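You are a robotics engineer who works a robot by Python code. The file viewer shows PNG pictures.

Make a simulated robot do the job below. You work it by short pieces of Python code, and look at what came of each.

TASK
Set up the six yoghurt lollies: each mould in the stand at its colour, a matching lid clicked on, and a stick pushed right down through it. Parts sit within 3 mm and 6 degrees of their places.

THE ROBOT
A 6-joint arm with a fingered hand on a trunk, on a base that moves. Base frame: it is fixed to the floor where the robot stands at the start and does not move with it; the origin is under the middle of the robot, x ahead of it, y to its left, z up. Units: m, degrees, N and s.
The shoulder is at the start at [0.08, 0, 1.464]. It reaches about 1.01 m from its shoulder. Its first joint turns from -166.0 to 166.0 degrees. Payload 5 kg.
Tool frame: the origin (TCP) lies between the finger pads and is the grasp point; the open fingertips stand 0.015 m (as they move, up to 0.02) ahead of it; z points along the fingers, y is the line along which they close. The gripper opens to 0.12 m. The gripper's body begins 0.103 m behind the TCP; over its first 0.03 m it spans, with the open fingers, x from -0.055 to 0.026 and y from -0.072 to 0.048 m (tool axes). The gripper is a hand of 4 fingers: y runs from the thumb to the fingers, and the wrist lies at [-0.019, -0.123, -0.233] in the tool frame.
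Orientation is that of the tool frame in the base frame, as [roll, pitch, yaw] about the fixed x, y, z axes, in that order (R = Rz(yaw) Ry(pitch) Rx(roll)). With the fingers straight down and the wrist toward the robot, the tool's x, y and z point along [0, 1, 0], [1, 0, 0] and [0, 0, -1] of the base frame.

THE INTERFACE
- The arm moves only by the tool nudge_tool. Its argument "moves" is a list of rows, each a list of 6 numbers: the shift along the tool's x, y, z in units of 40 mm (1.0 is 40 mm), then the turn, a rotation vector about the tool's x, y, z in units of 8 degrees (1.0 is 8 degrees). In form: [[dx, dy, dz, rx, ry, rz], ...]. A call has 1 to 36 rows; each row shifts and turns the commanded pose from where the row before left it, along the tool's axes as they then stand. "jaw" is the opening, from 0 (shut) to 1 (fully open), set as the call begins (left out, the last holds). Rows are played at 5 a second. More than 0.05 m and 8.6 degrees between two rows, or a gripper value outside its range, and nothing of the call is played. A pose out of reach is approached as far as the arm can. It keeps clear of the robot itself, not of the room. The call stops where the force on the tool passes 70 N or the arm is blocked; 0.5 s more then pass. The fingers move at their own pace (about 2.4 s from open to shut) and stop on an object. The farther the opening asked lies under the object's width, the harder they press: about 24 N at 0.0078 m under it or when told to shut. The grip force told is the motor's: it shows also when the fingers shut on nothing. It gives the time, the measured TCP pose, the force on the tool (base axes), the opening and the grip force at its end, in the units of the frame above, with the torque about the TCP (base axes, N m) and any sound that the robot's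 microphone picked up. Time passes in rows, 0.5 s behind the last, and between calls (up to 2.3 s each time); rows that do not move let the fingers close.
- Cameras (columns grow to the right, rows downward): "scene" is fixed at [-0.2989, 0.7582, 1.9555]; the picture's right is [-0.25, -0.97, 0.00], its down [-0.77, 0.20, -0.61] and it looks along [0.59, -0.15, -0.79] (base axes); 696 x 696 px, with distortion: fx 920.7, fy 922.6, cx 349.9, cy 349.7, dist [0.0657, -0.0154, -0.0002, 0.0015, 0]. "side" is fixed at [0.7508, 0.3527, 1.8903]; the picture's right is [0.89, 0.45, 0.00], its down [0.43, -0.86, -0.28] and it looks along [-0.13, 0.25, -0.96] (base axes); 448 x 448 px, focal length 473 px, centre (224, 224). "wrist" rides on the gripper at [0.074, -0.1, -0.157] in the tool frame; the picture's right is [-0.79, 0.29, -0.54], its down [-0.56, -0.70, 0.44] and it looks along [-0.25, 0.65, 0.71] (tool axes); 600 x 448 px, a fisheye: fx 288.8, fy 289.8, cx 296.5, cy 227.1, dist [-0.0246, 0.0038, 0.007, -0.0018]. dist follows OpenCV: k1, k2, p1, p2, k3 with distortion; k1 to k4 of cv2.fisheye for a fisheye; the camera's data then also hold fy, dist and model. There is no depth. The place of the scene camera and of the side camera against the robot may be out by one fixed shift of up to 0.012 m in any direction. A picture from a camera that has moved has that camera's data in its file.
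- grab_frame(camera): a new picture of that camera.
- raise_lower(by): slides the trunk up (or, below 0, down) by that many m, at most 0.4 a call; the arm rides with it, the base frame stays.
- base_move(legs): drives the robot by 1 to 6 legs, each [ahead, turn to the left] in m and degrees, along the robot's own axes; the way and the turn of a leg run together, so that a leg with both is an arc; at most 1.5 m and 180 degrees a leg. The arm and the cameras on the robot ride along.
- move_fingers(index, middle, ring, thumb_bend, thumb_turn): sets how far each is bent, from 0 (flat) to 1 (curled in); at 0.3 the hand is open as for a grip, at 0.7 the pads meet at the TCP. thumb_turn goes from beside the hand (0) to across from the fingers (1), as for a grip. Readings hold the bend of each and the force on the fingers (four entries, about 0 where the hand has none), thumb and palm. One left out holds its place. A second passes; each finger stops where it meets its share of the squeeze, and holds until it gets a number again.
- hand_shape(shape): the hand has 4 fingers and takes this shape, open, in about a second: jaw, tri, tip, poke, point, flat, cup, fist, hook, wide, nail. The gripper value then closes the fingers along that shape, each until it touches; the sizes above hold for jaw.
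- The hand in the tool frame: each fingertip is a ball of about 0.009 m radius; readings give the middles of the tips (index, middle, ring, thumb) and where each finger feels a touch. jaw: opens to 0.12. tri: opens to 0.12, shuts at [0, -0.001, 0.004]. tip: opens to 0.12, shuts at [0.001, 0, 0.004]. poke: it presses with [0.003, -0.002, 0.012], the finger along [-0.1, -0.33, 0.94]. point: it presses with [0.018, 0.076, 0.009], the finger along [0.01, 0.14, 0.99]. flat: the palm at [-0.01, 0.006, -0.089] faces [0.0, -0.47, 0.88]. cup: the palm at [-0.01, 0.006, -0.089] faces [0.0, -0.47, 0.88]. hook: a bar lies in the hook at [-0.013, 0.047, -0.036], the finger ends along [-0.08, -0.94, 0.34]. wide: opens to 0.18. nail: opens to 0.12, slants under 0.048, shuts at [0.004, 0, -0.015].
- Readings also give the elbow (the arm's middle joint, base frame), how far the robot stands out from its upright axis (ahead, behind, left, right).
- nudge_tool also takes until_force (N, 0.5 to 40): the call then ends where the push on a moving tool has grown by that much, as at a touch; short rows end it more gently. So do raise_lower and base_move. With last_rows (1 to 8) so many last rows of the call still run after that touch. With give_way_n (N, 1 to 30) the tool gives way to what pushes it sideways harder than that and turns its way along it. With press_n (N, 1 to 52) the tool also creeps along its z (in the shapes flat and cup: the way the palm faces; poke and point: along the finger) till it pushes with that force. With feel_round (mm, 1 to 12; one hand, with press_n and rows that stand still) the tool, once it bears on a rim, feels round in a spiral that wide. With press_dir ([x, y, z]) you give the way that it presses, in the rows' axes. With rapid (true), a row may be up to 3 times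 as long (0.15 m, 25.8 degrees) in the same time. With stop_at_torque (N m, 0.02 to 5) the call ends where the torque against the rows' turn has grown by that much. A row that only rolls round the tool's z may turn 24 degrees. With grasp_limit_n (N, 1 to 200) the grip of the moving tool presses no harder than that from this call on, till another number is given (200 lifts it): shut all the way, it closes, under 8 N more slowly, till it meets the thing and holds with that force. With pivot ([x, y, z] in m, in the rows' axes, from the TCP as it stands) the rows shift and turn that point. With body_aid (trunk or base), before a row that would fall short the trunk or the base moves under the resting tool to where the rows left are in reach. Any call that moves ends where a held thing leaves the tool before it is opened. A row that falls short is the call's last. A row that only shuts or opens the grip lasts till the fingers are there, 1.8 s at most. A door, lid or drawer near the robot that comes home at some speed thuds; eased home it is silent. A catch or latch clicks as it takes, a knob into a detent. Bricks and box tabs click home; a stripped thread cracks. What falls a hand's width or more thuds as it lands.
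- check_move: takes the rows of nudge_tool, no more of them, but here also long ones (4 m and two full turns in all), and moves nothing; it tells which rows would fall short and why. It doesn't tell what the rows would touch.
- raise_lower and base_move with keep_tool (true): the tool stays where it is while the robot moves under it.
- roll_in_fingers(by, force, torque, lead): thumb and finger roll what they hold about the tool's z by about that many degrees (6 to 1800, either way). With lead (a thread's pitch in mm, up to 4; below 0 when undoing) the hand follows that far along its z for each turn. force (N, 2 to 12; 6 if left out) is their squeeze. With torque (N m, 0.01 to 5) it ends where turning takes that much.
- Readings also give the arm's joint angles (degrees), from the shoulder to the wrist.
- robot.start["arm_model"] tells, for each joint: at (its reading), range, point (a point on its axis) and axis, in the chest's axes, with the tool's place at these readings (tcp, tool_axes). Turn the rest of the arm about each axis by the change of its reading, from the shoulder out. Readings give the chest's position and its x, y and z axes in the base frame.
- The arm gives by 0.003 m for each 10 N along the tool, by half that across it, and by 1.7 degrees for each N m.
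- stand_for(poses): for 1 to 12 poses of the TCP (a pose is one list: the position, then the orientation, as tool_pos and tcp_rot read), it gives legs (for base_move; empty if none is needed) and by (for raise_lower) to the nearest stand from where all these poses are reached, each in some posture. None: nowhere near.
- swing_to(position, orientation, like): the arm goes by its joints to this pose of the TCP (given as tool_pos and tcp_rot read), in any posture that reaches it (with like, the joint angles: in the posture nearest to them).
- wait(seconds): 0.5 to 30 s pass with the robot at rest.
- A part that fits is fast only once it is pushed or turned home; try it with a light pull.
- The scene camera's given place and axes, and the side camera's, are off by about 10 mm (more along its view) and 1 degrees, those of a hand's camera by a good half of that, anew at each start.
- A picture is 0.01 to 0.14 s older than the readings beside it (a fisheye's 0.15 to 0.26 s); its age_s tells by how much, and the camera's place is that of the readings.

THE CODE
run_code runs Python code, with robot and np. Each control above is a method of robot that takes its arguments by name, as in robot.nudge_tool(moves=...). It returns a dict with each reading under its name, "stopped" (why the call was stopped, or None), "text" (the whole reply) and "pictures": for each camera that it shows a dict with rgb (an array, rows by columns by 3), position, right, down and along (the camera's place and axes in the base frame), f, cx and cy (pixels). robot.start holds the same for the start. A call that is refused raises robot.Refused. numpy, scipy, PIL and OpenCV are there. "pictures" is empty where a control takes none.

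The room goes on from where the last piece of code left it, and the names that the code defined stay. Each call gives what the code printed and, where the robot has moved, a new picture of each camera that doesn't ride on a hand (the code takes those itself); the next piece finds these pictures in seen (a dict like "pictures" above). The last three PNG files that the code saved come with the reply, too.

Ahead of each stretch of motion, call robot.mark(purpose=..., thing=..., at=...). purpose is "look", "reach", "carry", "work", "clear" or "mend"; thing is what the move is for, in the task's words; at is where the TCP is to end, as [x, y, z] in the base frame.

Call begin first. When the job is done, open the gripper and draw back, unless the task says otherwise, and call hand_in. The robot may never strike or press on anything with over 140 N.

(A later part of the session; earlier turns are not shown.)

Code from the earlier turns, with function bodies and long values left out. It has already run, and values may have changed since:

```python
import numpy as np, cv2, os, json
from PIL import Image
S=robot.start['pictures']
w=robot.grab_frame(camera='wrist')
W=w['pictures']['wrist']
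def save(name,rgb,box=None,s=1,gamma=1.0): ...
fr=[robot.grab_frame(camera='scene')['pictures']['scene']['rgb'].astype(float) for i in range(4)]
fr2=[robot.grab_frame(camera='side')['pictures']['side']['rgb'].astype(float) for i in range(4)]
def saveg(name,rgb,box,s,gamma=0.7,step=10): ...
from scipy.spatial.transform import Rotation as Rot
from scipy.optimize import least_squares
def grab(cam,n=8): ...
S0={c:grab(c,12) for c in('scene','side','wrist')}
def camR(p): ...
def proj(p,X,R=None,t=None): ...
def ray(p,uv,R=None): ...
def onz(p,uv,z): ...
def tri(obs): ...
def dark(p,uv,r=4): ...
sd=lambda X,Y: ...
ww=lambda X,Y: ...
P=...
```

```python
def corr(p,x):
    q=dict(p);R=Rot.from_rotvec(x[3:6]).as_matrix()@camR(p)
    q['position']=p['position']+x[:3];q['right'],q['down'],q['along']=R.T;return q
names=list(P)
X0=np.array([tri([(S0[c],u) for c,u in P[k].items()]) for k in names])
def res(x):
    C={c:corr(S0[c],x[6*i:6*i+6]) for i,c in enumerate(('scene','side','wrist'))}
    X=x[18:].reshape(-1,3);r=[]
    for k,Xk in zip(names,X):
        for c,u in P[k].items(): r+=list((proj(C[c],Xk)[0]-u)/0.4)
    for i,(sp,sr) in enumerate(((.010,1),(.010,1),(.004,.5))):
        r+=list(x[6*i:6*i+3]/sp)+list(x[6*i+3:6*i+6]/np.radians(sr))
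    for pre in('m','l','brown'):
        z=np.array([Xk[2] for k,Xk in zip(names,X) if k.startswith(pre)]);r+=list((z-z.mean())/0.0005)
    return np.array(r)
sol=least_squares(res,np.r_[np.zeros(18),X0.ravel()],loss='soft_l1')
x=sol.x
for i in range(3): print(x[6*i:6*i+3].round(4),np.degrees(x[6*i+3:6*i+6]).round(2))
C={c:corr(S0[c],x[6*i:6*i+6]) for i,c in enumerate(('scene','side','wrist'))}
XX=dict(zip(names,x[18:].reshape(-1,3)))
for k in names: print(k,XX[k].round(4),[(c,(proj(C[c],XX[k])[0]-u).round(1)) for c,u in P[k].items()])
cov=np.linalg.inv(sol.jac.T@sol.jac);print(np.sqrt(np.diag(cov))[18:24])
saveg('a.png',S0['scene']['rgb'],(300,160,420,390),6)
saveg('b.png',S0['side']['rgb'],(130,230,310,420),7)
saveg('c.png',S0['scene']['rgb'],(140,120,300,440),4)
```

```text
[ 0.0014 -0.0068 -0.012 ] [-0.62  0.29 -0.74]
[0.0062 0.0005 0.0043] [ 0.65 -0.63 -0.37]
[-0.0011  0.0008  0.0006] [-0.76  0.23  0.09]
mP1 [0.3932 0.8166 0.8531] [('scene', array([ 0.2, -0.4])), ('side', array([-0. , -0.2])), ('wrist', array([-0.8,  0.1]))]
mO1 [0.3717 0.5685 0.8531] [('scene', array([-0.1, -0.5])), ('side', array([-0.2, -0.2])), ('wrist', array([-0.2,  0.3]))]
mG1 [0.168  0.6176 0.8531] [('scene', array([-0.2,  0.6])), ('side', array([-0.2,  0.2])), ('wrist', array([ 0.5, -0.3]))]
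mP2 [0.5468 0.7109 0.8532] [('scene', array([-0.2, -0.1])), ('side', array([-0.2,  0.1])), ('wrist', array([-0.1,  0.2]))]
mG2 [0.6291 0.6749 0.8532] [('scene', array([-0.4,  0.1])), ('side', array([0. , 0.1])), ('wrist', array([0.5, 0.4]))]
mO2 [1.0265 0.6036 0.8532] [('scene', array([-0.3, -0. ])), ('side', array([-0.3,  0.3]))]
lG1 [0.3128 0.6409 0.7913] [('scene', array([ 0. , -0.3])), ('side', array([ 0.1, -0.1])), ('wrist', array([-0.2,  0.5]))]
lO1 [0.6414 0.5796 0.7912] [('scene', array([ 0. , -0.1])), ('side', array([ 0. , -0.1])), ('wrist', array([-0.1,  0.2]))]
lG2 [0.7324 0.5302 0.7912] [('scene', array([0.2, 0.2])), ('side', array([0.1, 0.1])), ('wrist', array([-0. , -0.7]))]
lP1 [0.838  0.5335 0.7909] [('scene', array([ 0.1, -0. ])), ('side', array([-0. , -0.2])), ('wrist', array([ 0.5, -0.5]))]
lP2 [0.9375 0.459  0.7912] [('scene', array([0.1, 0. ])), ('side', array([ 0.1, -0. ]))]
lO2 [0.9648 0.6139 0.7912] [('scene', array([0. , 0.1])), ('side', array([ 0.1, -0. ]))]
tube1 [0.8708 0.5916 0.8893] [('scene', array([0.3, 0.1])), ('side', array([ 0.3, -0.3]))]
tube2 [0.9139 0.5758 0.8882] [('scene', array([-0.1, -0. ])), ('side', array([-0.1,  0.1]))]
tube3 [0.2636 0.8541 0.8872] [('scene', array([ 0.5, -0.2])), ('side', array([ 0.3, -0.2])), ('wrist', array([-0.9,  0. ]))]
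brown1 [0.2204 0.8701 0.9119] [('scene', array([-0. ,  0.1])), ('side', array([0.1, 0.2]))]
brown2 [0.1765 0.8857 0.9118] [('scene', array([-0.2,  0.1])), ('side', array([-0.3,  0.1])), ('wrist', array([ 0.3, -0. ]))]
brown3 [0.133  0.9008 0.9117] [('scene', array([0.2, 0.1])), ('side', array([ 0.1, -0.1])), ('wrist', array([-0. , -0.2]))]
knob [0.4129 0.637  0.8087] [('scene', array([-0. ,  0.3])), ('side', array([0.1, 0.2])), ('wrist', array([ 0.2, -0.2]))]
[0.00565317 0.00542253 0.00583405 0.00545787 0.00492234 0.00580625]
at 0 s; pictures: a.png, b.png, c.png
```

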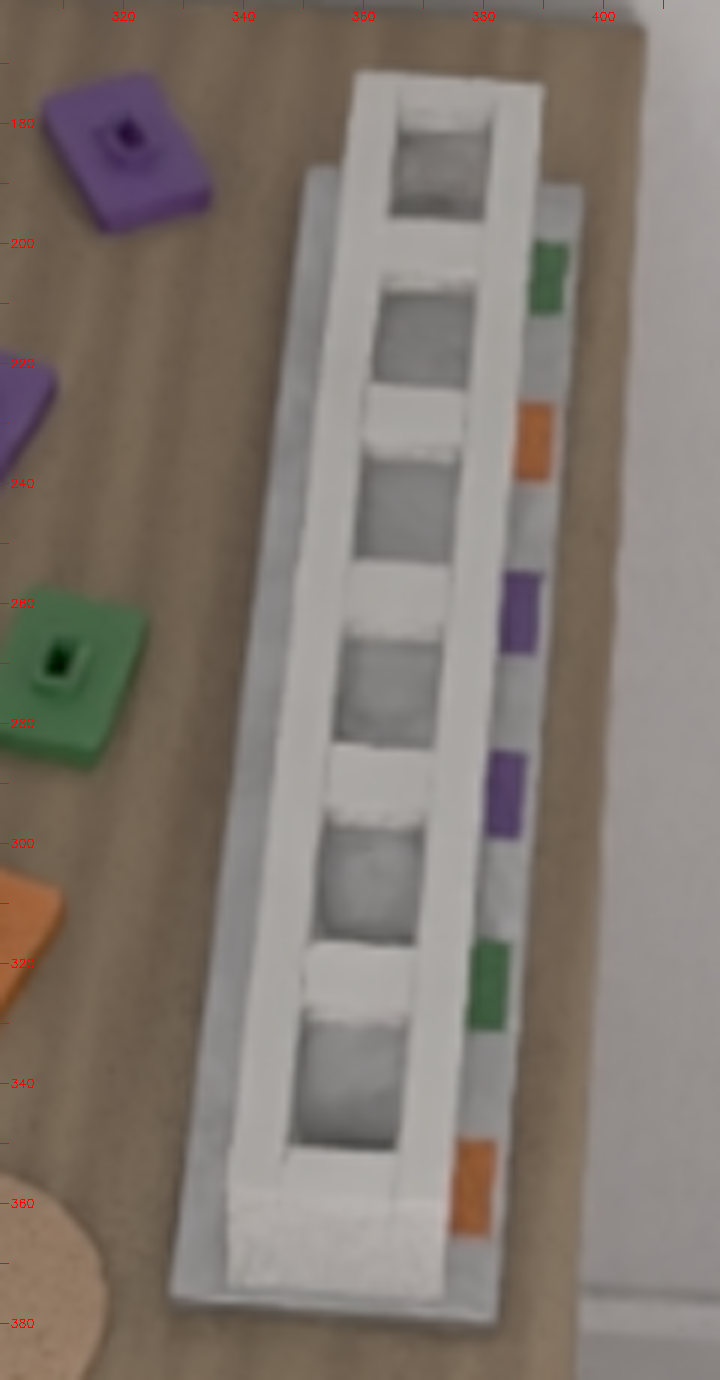

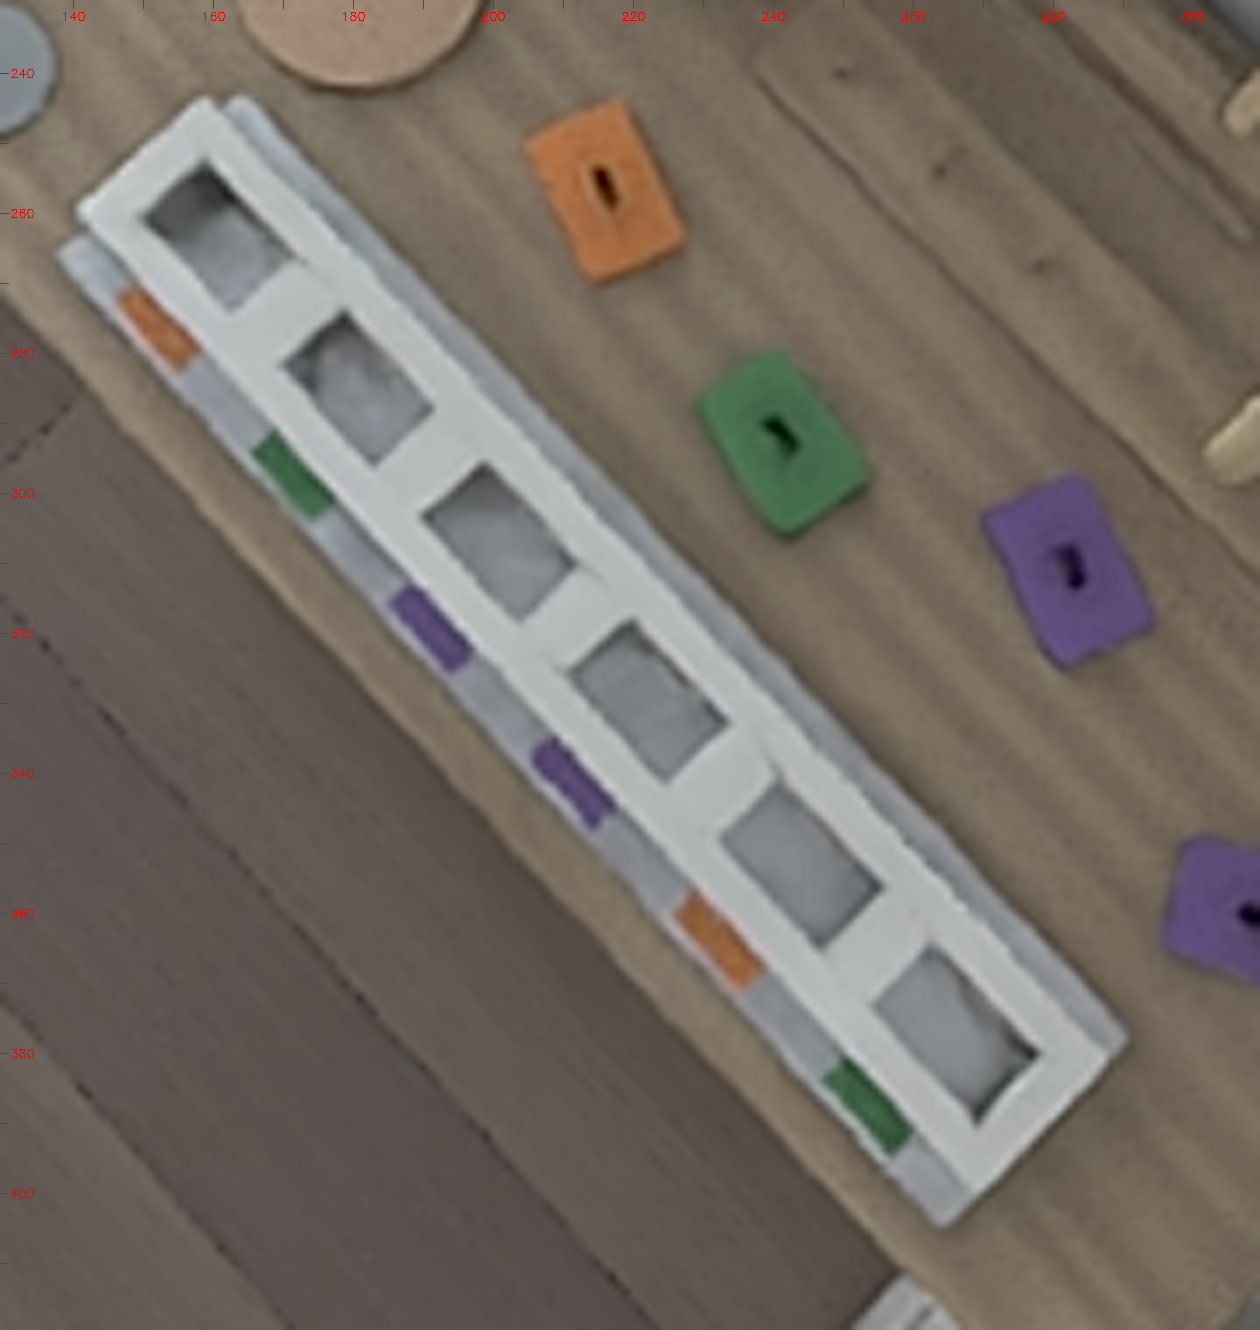

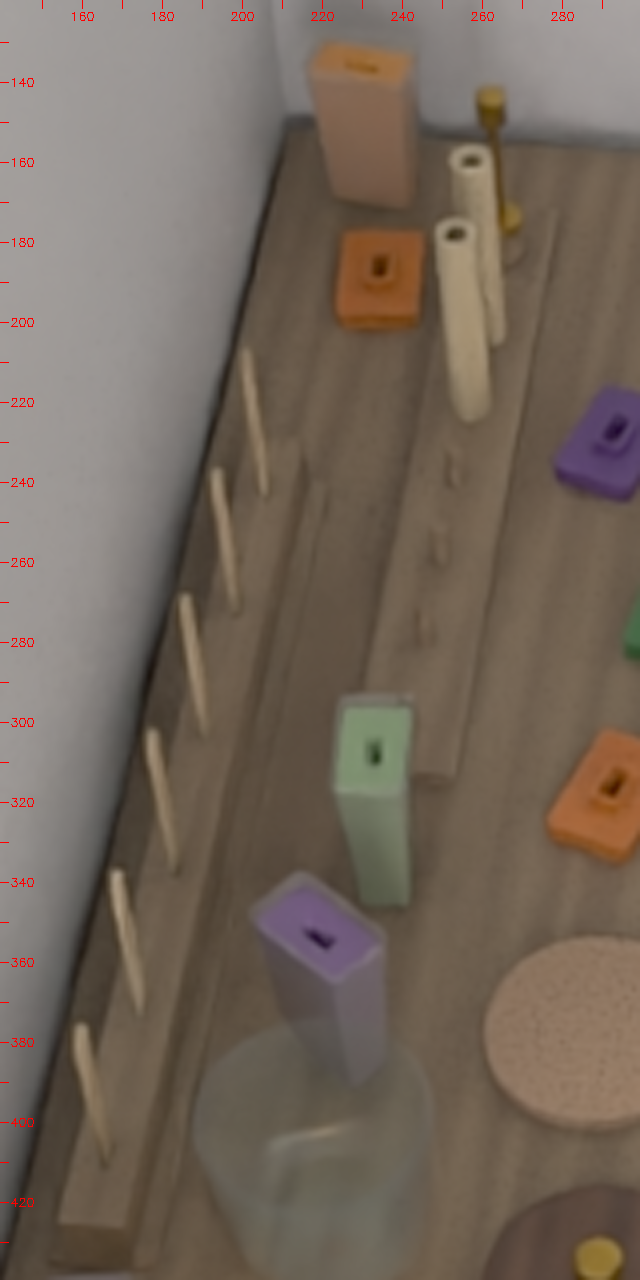

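```python
sa=lambda X,Y:(X/6+300-.5,Y/6+160-.5)
sb=lambda X,Y:(X/7+130-.5,Y/7+230-.5)
sc=lambda X,Y:(X/4+140-.5,Y/4+120-.5)
s1=lambda X,Y:(X/4+130-.5,Y/4+110-.5)
s2=lambda X,Y:(X/4+90-.5,Y/4+380-.5)
sd2=lambda X,Y:(X/5-.5,Y/5+60-.5)
Q={
'st_nb':dict(scene=sa(229,1196),side=sb(207,96)),
'st_nf':dict(scene=sa(446,1203),side=sb(76,210)),
'st_fb':dict(scene=sa(357,71),side=sb(1109,1052)),
'st_ff':dict(scene=sa(543,85),side=sb(972,1190)),
'ba_nb':dict(scene=sa(170,1297),side=sb(243,93)),
'ba_nf':dict(scene=sa(497,1320),side=sb(56,256)),
'ba_fb':dict(scene=sa(308,166),side=sb(1131,1039)),
'ba_ff':dict(scene=sa(583,186),side=sb(945,1227)),
'tb_ff':dict(scene=sa(646,27),side=sd(862,1227)),
'tb_fb':dict(scene=sc(288,124),side=sd(1187,871)),
'stick1':dict(scene=sc(80,1027),side=sd2(1029,398),wrist=ww(433,103)),
'stick2':dict(scene=sc(116,873),side=sd2(1130,489),wrist=ww(537,96)),
'stick3':dict(scene=sc(152,731),side=sd2(1234,589),wrist=ww(627,95)),
'stick4':dict(scene=sc(185,596),side=sd(803,506),wrist=ww(697,93)),
'stick5':dict(scene=sc(216,470),side=sd(868,567),wrist=ww(765,93)),
'stick6':dict(scene=sc(246,350),side=sd(936,633),wrist=ww(823,93)),
'stick1b':dict(scene=sc(107,1163),side=sd2(1035,468),wrist=ww(362,228)),
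'stick2b':dict(scene=sc(142,1015),side=sd2(1128,551),wrist=ww(466,203)),
'stick6b':dict(scene=sc(265,496),side=sd(920,655)),
'rod1':dict(scene=s2(1001,668),wrist=ww(735,532)),
'rod2':dict(scene=s2(617,868),wrist=(129.5,60.5)),
'rod3':dict(scene=s2(958,1143),wrist=(102.5,269.5)),
'rod1b':dict(scene=s2(996,1050),wrist=ww(142,1215)),
'gold':dict(scene=sc(491,97),side=sd(1045,881)),
'bknob':dict(scene=s2(1096,62),side=sd2(617,868)),
'cork':dict(scene=s1(638,1069),side=sd2(906,824)),
}
for k in Q:
    X=tri([(C[c],u) for c,u in Q[k].items()]);XX[k]=X
    print(k,X.round(4),[(c,(proj(C[c],X)[0]-u).round(1)) for c,u in Q[k].items()])
for a,b in(('st_nb','st_fb'),('st_nf','st_ff'),('ba_nb','ba_fb'),('ba_nf','ba_ff'),('stick1','stick6'),('tb_ff','tb_fb')):
    d=XX[b]-XX[a];print(a,b,np.linalg.norm(d),np.degrees(np.arctan2(d[1],d[0])))
```

```text
st_nb [0.5131 0.5391 0.8281] [('scene', array([-0.5, -0.1])), ('side', array([-0.2,  0.2]))]
st_nf [0.4945 0.4865 0.8313] [('scene', array([0.2, 0. ])), ('side', array([ 0.1, -0.1]))]
st_fb [0.905  0.3976 0.8311] [('scene', array([-0.4, -0.1])), ('side', array([-0.2,  0.2]))]
st_ff [0.8847 0.3443 0.8312] [('scene', array([0.5, 0. ])), ('side', array([ 0.3, -0.3]))]
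ba_nb [0.5146 0.5535 0.7875] [('scene', array([0.1, 0. ])), ('side', array([ 0., -0.]))]
ba_nf [0.4856 0.4745 0.7888] [('scene', array([-0.1, -0. ])), ('side', array([-0.1,  0.1]))]
ba_fb [0.9166 0.4075 0.7853] [('scene', array([0.3, 0.1])), ('side', array([ 0.2, -0.2]))]
ba_ff [0.8869 0.3296 0.786 ] [('scene', array([0., 0.])), ('side', array([ 0., -0.]))]
tb_ff [0.9601 0.2877 0.7774] [('scene', array([-0.6, -0.1])), ('side', array([-0.4,  0.4]))]
tb_fb [1.0829 0.6349 0.7804] [('scene', array([0.8, 0.3])), ('side', array([ 0.5, -0.5]))]
stick1 [0.5024 0.801  0.8848] [('scene', array([-0.3,  1.7])), ('side', array([0.3, 0.2])), ('wrist', array([ 0.9, -0.5]))]
stick2 [0.5662 0.7791 0.8859] [('scene', array([-0.4,  2. ])), ('side', array([0.2, 0.6])), ('wrist', array([ 0.8, -0.9]))]
stick3 [0.6311 0.7559 0.8849] [('scene', array([-0.1,  1.8])), ('side', array([0.2, 0.7])), ('wrist', array([ 0.5, -0.9]))]
stick4 [0.6959 0.7338 0.8833] [('scene', array([-0.3,  2.5])), ('side', array([0.7, 0.1])), ('wrist', array([ 1.2, -0.4]))]
stick5 [0.7597 0.711  0.8841] [('scene', array([-0.1,  2. ])), ('side', array([0.5, 0.3])), ('wrist', array([ 0.8, -0.4]))]
stick6 [0.8254 0.6878 0.8838] [('scene', array([-0.1,  1.4])), ('side', array([ 0.6, -0.1])), ('wrist', array([ 0.6, -0.1]))]
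stick1b [0.5019 0.8015 0.8103] [('scene', array([ 0.4, -2.3])), ('side', array([-0.3, -0.3])), ('wrist', array([-1.1,  0.8]))]
stick2b [0.5637 0.7798 0.8146] [('scene', array([-0.2, -2.9])), ('side', array([-0.7, -0.2])), ('wrist', array([-1.2,  0.9]))]
stick6b [0.8251 0.6902 0.8036] [('scene', array([-0.6, -0.2])), ('side', array([-0.3,  0.3]))]
rod1 [0.1079 0.6441 1.0623] [('scene', array([-1.7,  0.3])), ('wrist', array([2.6, 2. ]))]
rod2 [0.0784 0.7491 1.0642] [('scene', array([-0.6,  1.5])), ('wrist', array([ 2.8, -0.7]))]
rod3 [-0.0091  0.6836  1.0705] [('scene', array([-0.2, -0.3])), ('wrist', array([-0.3,  1.1]))]
rod1b [0.0958 0.646  0.8264] [('scene', array([ 0.2, -0.4])), ('wrist', array([-0.4,  0.1]))]
gold [0.9661 0.5571 0.8765] [('scene', array([-0.2, -0. ])), ('side', array([-0.1,  0.1]))]
bknob [0.4303 0.5212 0.8412] [('scene', array([-0., -0.])), ('side', array([-0.,  0.]))]
cork [0.5281 0.6123 0.7872] [('scene', array([-0.1, -0. ])), ('side', array([-0.1,  0. ]))]
st_nb st_fb 0.41674439573630995 -19.858077381392178
st_nf st_ff 0.4153355415394782 -20.014154523220704
ba_nb ba_fb 0.4276862663912205 -19.964760711439776
ba_nf ba_ff 0.4266503544422944 -19.852335259212605
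stick1 stick6 0.3423056984156644 -19.308399398876833
tb_ff tb_fb 0.3683186769858125 70.51534909966213
at 0 s; pictures: none, as the robot has not moved
```

```python
TH=np.radians(-19.8)
RB=Rot.from_rotvec([0,0,TH]).as_matrix()
toB=lambda X:np.array(X)@RB
frB=lambda U:np.array(U)@RB.T
for k in XX: print(k,toB(XX[k]).round(4))
def ortho(p,z,ur,vr,res=0.001):
    us=np.arange(ur[0],ur[1],res);vs=np.arange(vr[1],vr[0],-res)
    U,V=np.meshgrid(us,vs);X=frB(np.c_[U.ravel(),V.ravel(),np.full(U.size,z)])
    uv=proj(p,X).astype(np.float32)
    return cv2.remap(p['rgb'].astype(np.float32),uv[:,0].reshape(U.shape),uv[:,1].reshape(U.shape),cv2.INTER_CUBIC)
def orthoimg(p,z,ur,vr,res=0.001,step=0.05,gamma=0.7,grid=False):
    a=(255*(np.clip(ortho(p,z,ur,vr,res),0,255)/255)**gamma).astype(np.uint8).copy()
    for u in np.arange(np.ceil(ur[0]/step)*step,ur[1],step):
        X=int(round((u-ur[0])/res));cv2.line(a,(X,0),(X,a.shape[0] if grid else 8),(255,0,0),1);cv2.putText(a,'%.3f'%u,(X-18,20),0,0.4,(255,0,0),1)
    for v in np.arange(np.ceil(vr[0]/step)*step,vr[1],step):
        Y=int(round((vr[1]-v)/res));cv2.line(a,(0,Y),(a.shape[1] if grid else 8,Y),(255,0,0),1);cv2.putText(a,'%.3f'%v,(10,Y+4),0,0.4,(255,0,0),1)
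    return a
Image.fromarray(np.vstack([orthoimg(C[c],0.78,(-0.35,0.9),(0.52,1.05),0.0008) for c in('side','scene')])).save('a.png')
print(toB([0,0,0]),toB([0.08,0,0]),toB(robot.start['tool_pos']))
```

```text
mP1 [0.0934 0.9015 0.8531]
mO1 [0.1572 0.6608 0.8531]
mG1 [-0.0511  0.638   0.8531]
mP2 [0.2737 0.8541 0.8532]
mG2 [0.3633 0.8481 0.8532]
mO2 [0.7614 0.9157 0.8532]
lG1 [0.0772 0.7089 0.7913]
lO1 [0.4072 0.7626 0.7912]
lG2 [0.5095 0.747  0.7912]
lP1 [0.6077 0.7859 0.7909]
lP2 [0.7265 0.7494 0.7912]
lO2 [0.6998 0.9044 0.7912]
tube1 [0.6189 0.8516 0.8893]
tube2 [0.6648 0.8513 0.8882]
tube3 [-0.0413  0.8929  0.8872]
brown1 [-0.0874  0.8933  0.9119]
brown2 [-0.134   0.8931  0.9118]
brown3 [-0.18    0.8926  0.9117]
knob [0.1727 0.7392 0.8087]
st_nb [0.3001 0.681  0.8281]
st_nf [0.3004 0.6252 0.8313]
st_fb [0.7169 0.6806 0.8311]
st_ff [0.7158 0.6237 0.8312]
ba_nb [0.2967 0.6951 0.7875]
ba_nf [0.2962 0.6109 0.7888]
ba_fb [0.7244 0.6939 0.7853]
ba_ff [0.7228 0.6105 0.786 ]
tb_ff [0.8059 0.5959 0.7774]
tb_fb [0.8038 0.9642 0.7804]
stick1 [0.2013 0.9238 0.8848]
stick2 [0.2689 0.9248 0.8859]
stick3 [0.3377 0.925  0.8849]
stick4 [0.4062 0.9262 0.8833]
stick5 [0.474  0.9263 0.8841]
stick6 [0.5436 0.9268 0.8838]
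stick1b [0.2007 0.9241 0.8103]
stick2b [0.2662 0.9246 0.8146]
stick6b [0.5425 0.9289 0.8036]
rod1 [-0.1166  0.6426  1.0623]
rod2 [-0.18    0.7314  1.0642]
rod3 [-0.2401  0.6401  1.0705]
rod1b [-0.1287  0.6403  0.8264]
gold [0.7202 0.8514 0.8765]
bknob [0.2283 0.6361 0.8412]
cork [0.2894 0.755  0.7872]
[0. 0. 0.] [0.07527046 0.02709903 0.        ] [-0.13105818  0.58041958  0.9951    ]
at 0 s; pictures: a.png
```

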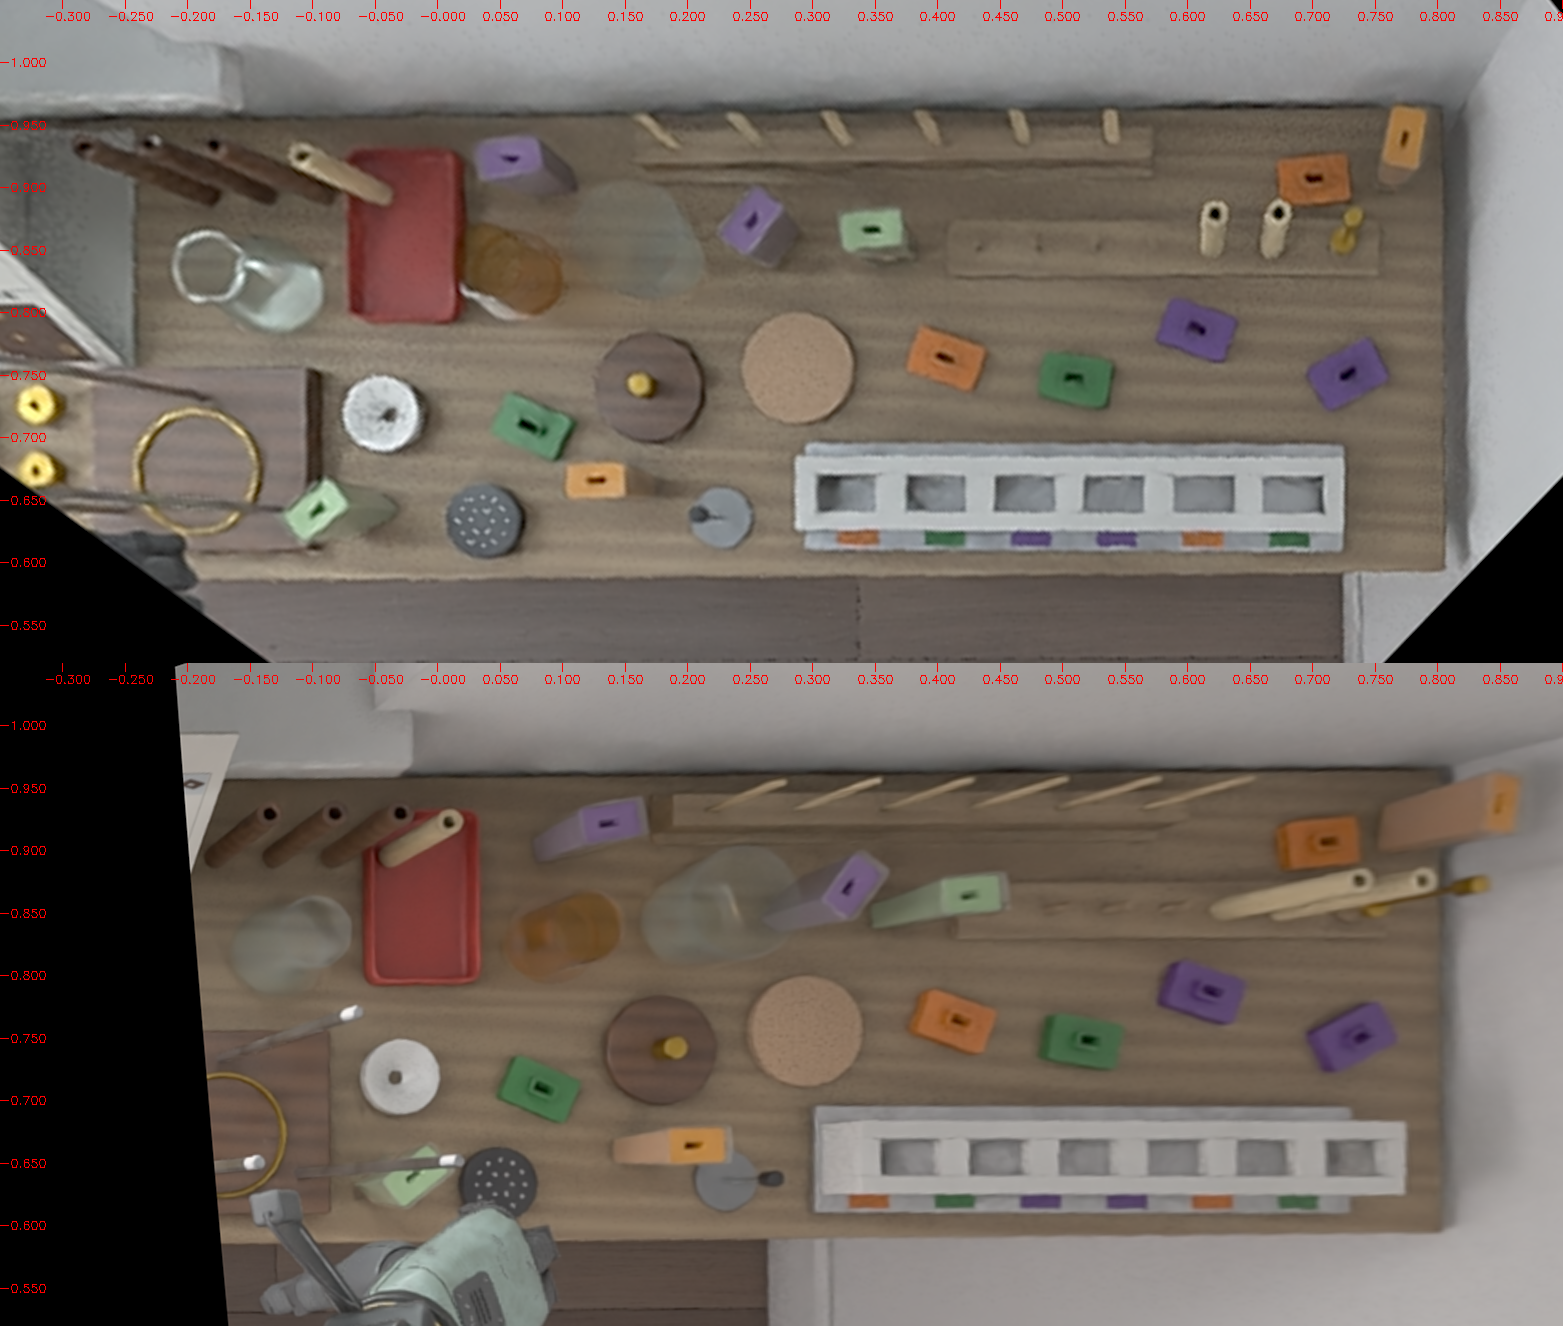

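```python
def stretch(name,rgb,box,s,lo,hi,step=10):
    a=(rgb-lo)/(hi-lo)*255; saveg(name,np.clip(a,0,255),box,s,1.0,step)
stretch('a.png',S0['scene']['rgb'],(160,0,430,230),5,40,190)
stretch('b.png',S0['side']['rgb'],(240,220,448,448),6,40,200)
saveg('c.png',S0['scene']['rgb'],(330,470,696,696),4)
```

```text
at 0 s; pictures: a.png, b.png, c.png
```

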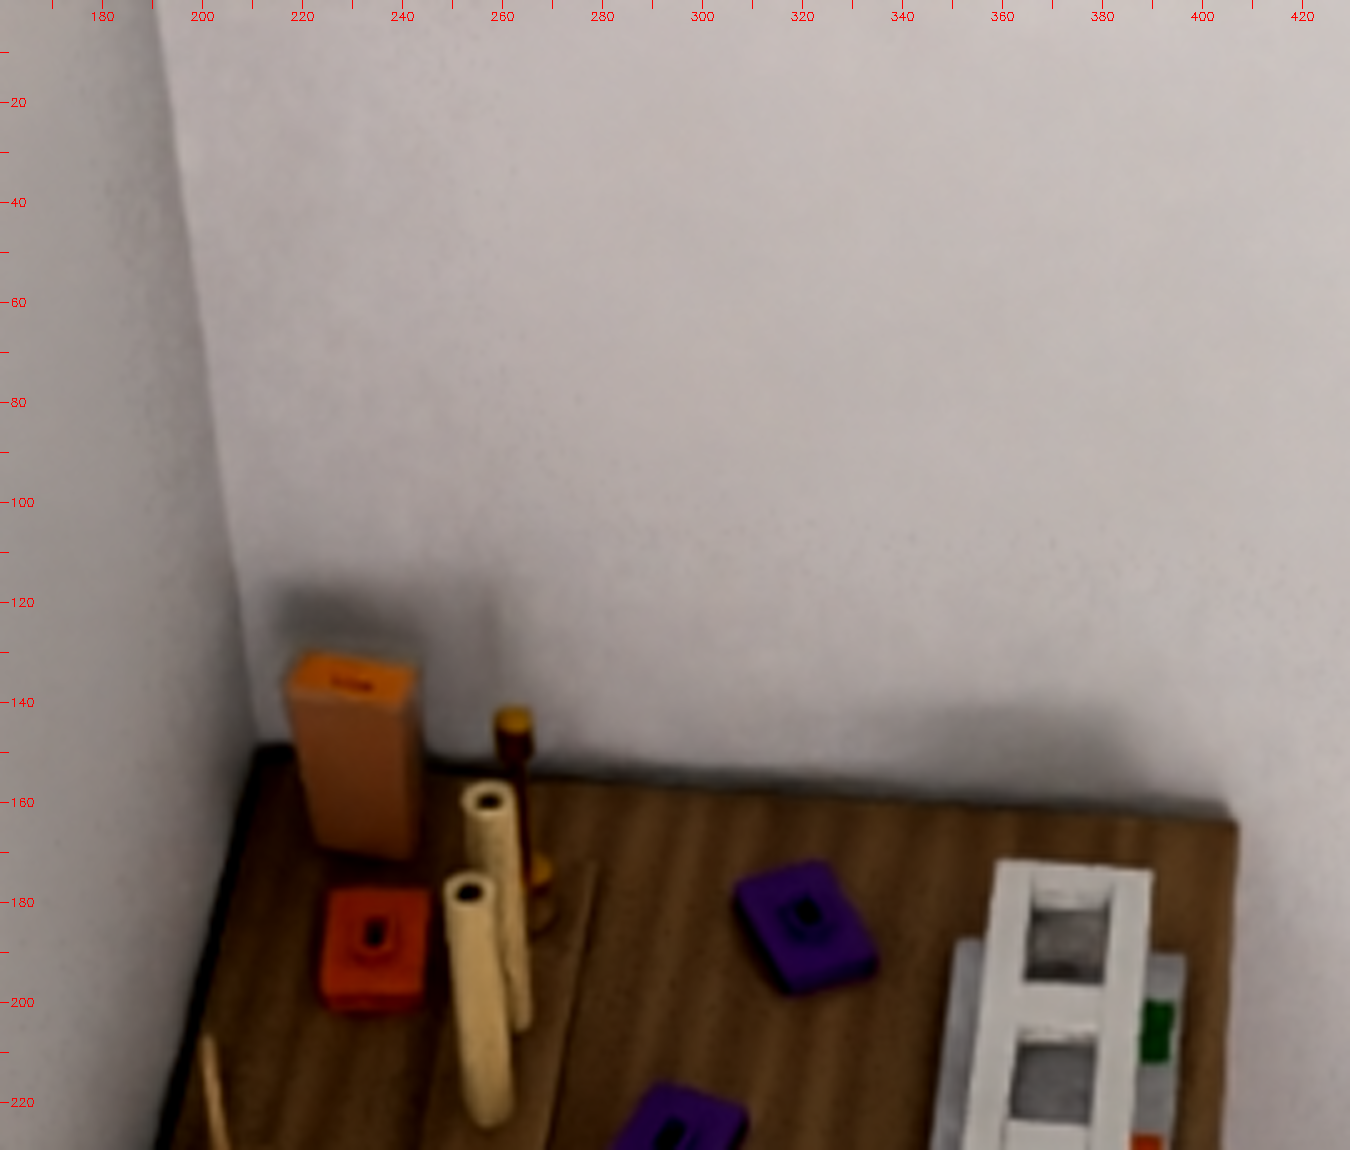

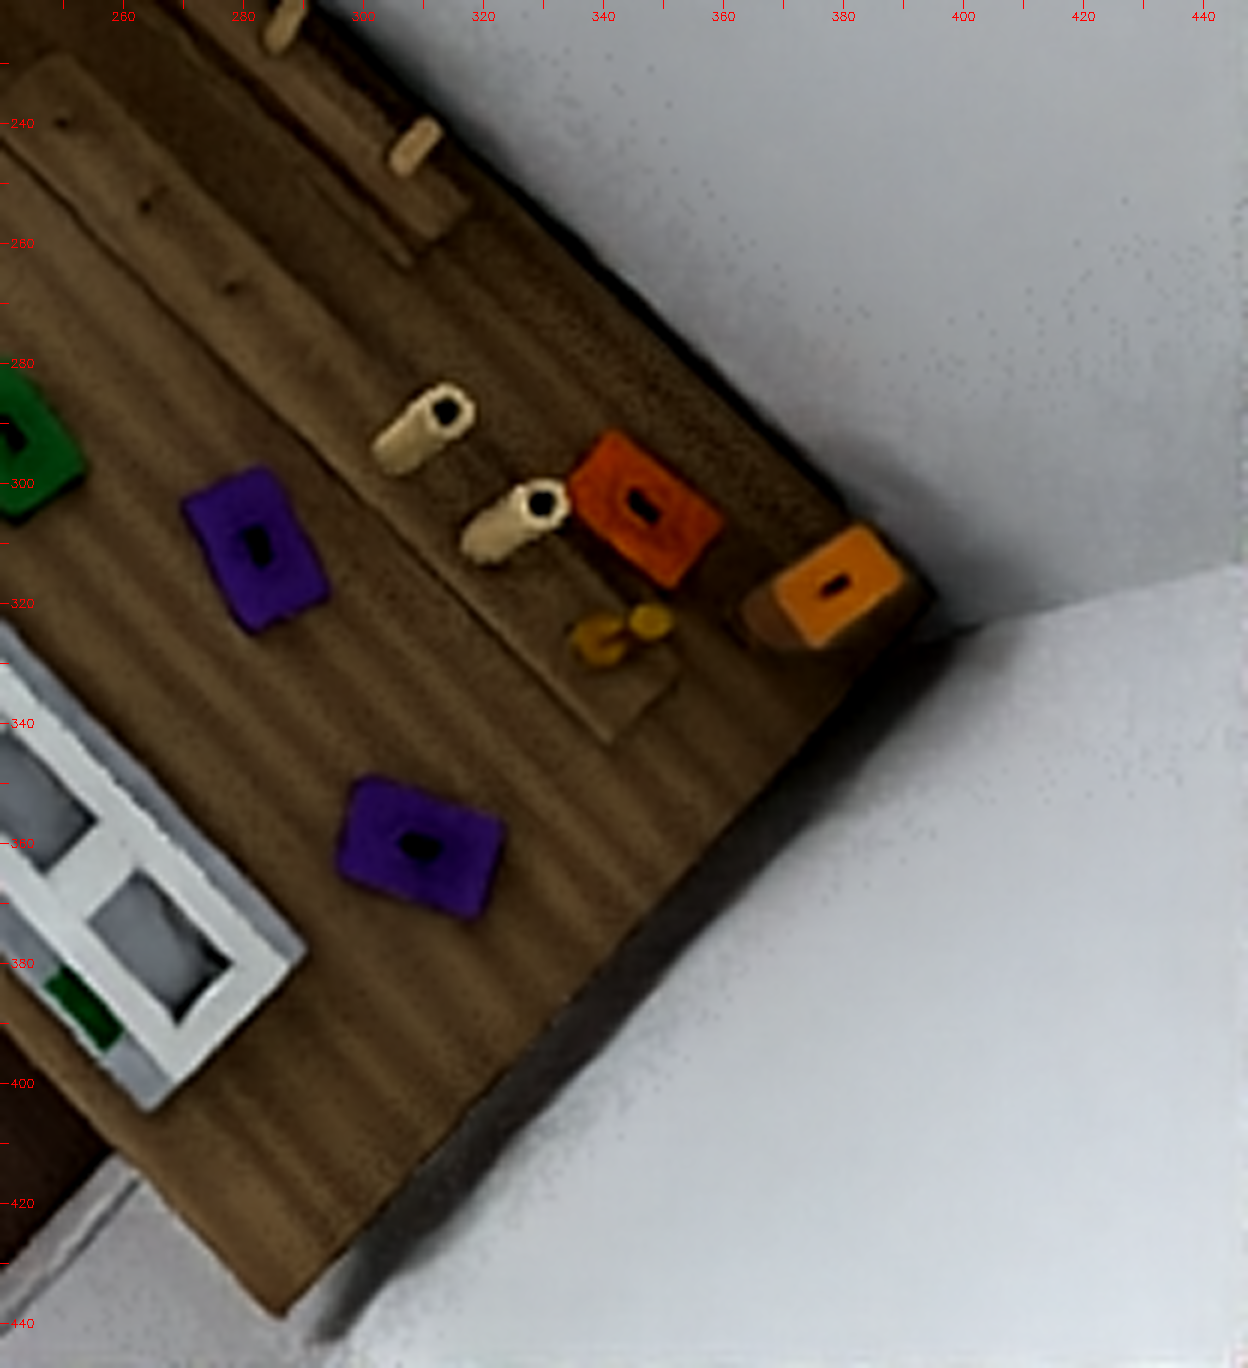

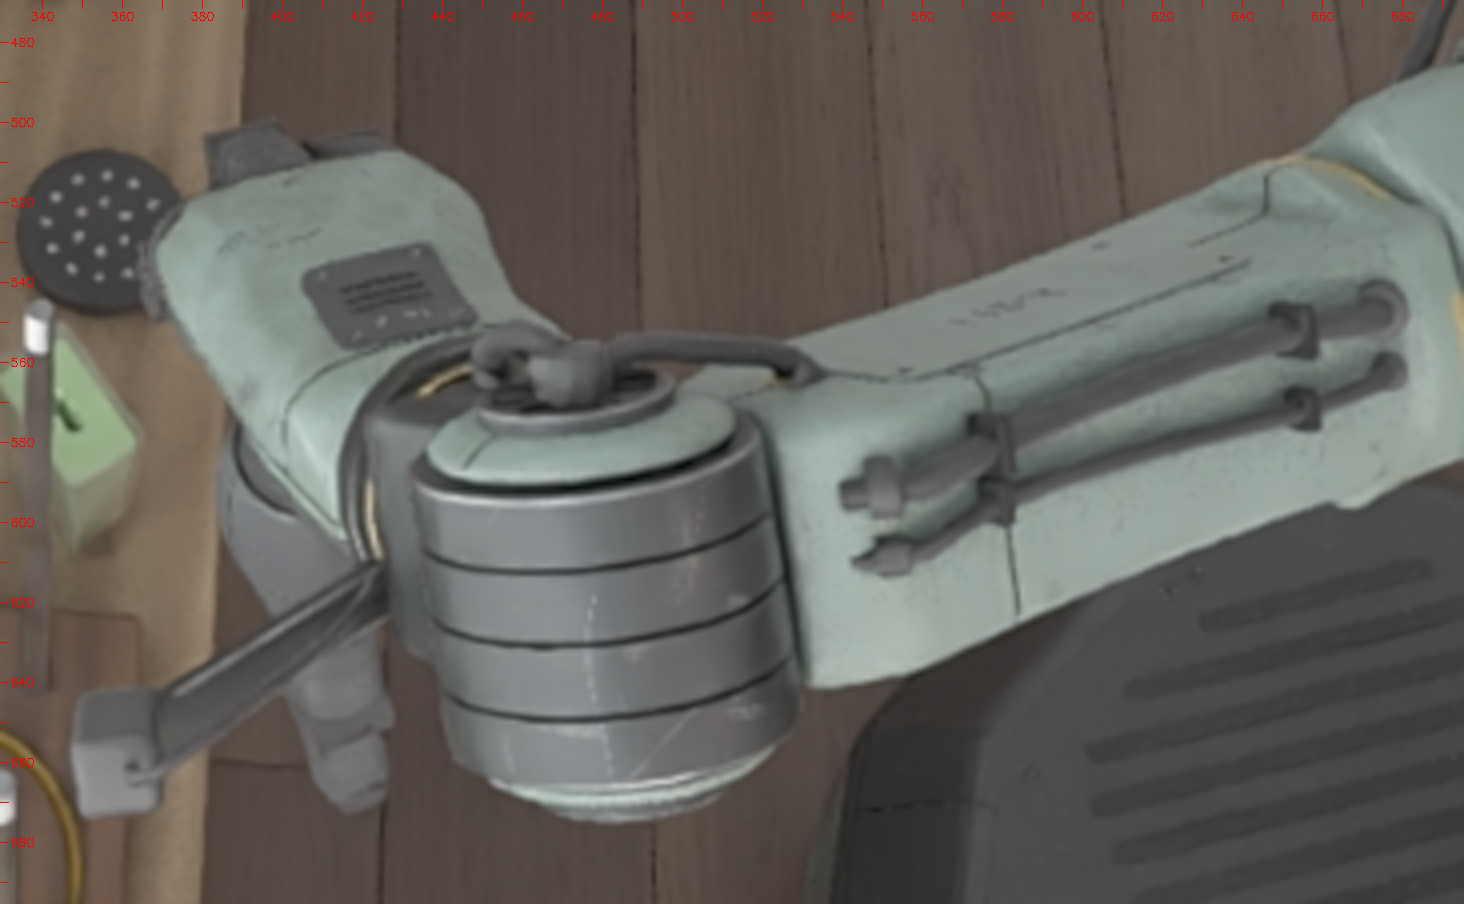

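```python
obs=[(C['scene'],(160+157/5-.5,0)),(C['scene'],(160+258/5-.5,740/5-.5)),(C['scene'],(160+203/5-.5,340/5-.5)),
     (C['side'],(240+1000/6-.5,220+622/6-.5)),(C['side'],(240+1235/6-.5,220+564/6-.5)),(C['wrist'],ww(905,120)),(C['wrist'],ww(1000,22))]
A=[];b=[]
for p,u in obs:
    d=toB(ray(p,u)[0]);o=toB(p['position']);n=np.array([-d[1],d[0]]);n/=np.linalg.norm(n);A.append(n);b.append(n@o[:2])
A=np.array(A);b=np.array(b);c=np.linalg.lstsq(A,b,rcond=None)[0];print('corner',c,A@c-b)
# skirting board
for uv in [(420,384),(600,398),(420,378),(420,401)]:
    print(uv,[toB(onz(C['scene'],uv,z)[0]).round(3) for z in(0,0.08)])
ims=[]
for k in ['mG1','mO1','mP1','mP2','mG2','mO2']:
    b_=toB(XX[k]);ims.append(np.vstack([orthoimg(C[c],0.855,(b_[0]-.04,b_[0]+.04),(b_[1]-.04,b_[1]+.04),0.00032,0.02)[:250,:250] for c in('side','scene')]))
Image.fromarray(np.hstack(ims)).save('a.png')
ims=[]
for k in ['lG1','lO1','lG2','lP1','lP2','lO2']:
    b_=toB(XX[k]);ims.append(np.vstack([orthoimg(C[c],0.788,(b_[0]-.04,b_[0]+.04),(b_[1]-.04,b_[1]+.04),0.00032,0.02)[:250,:250] for c in('side','scene')]))
Image.fromarray(np.hstack(ims)).save('b.png')
Image.fromarray(np.vstack([orthoimg(C[c],0.8305,(0.28,0.74),(0.6,0.71),0.0003,0.02) for c in('side','scene')])).save('c.png')
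```

```text
corner [0.82263156 0.96982849] [ 9.15495175e-05 -8.30670360e-04 -4.20497101e-04  4.61918086e-04
 -5.55284337e-04 -2.46023623e-04  1.47390989e-03]
(420, 384) [array([0.858, 0.516, 0.   ]), array([0.801, 0.52 , 0.08 ])]
(600, 398) [array([0.856, 0.057, 0.   ]), array([0.799, 0.08 , 0.08 ])]
(420, 378) [array([0.877, 0.517, 0.   ]), array([0.819, 0.52 , 0.08 ])]
(420, 401) [array([0.805, 0.514, 0.   ]), array([0.75 , 0.518, 0.08 ])]
at 0 s; pictures: a.png, b.png, c.png
```

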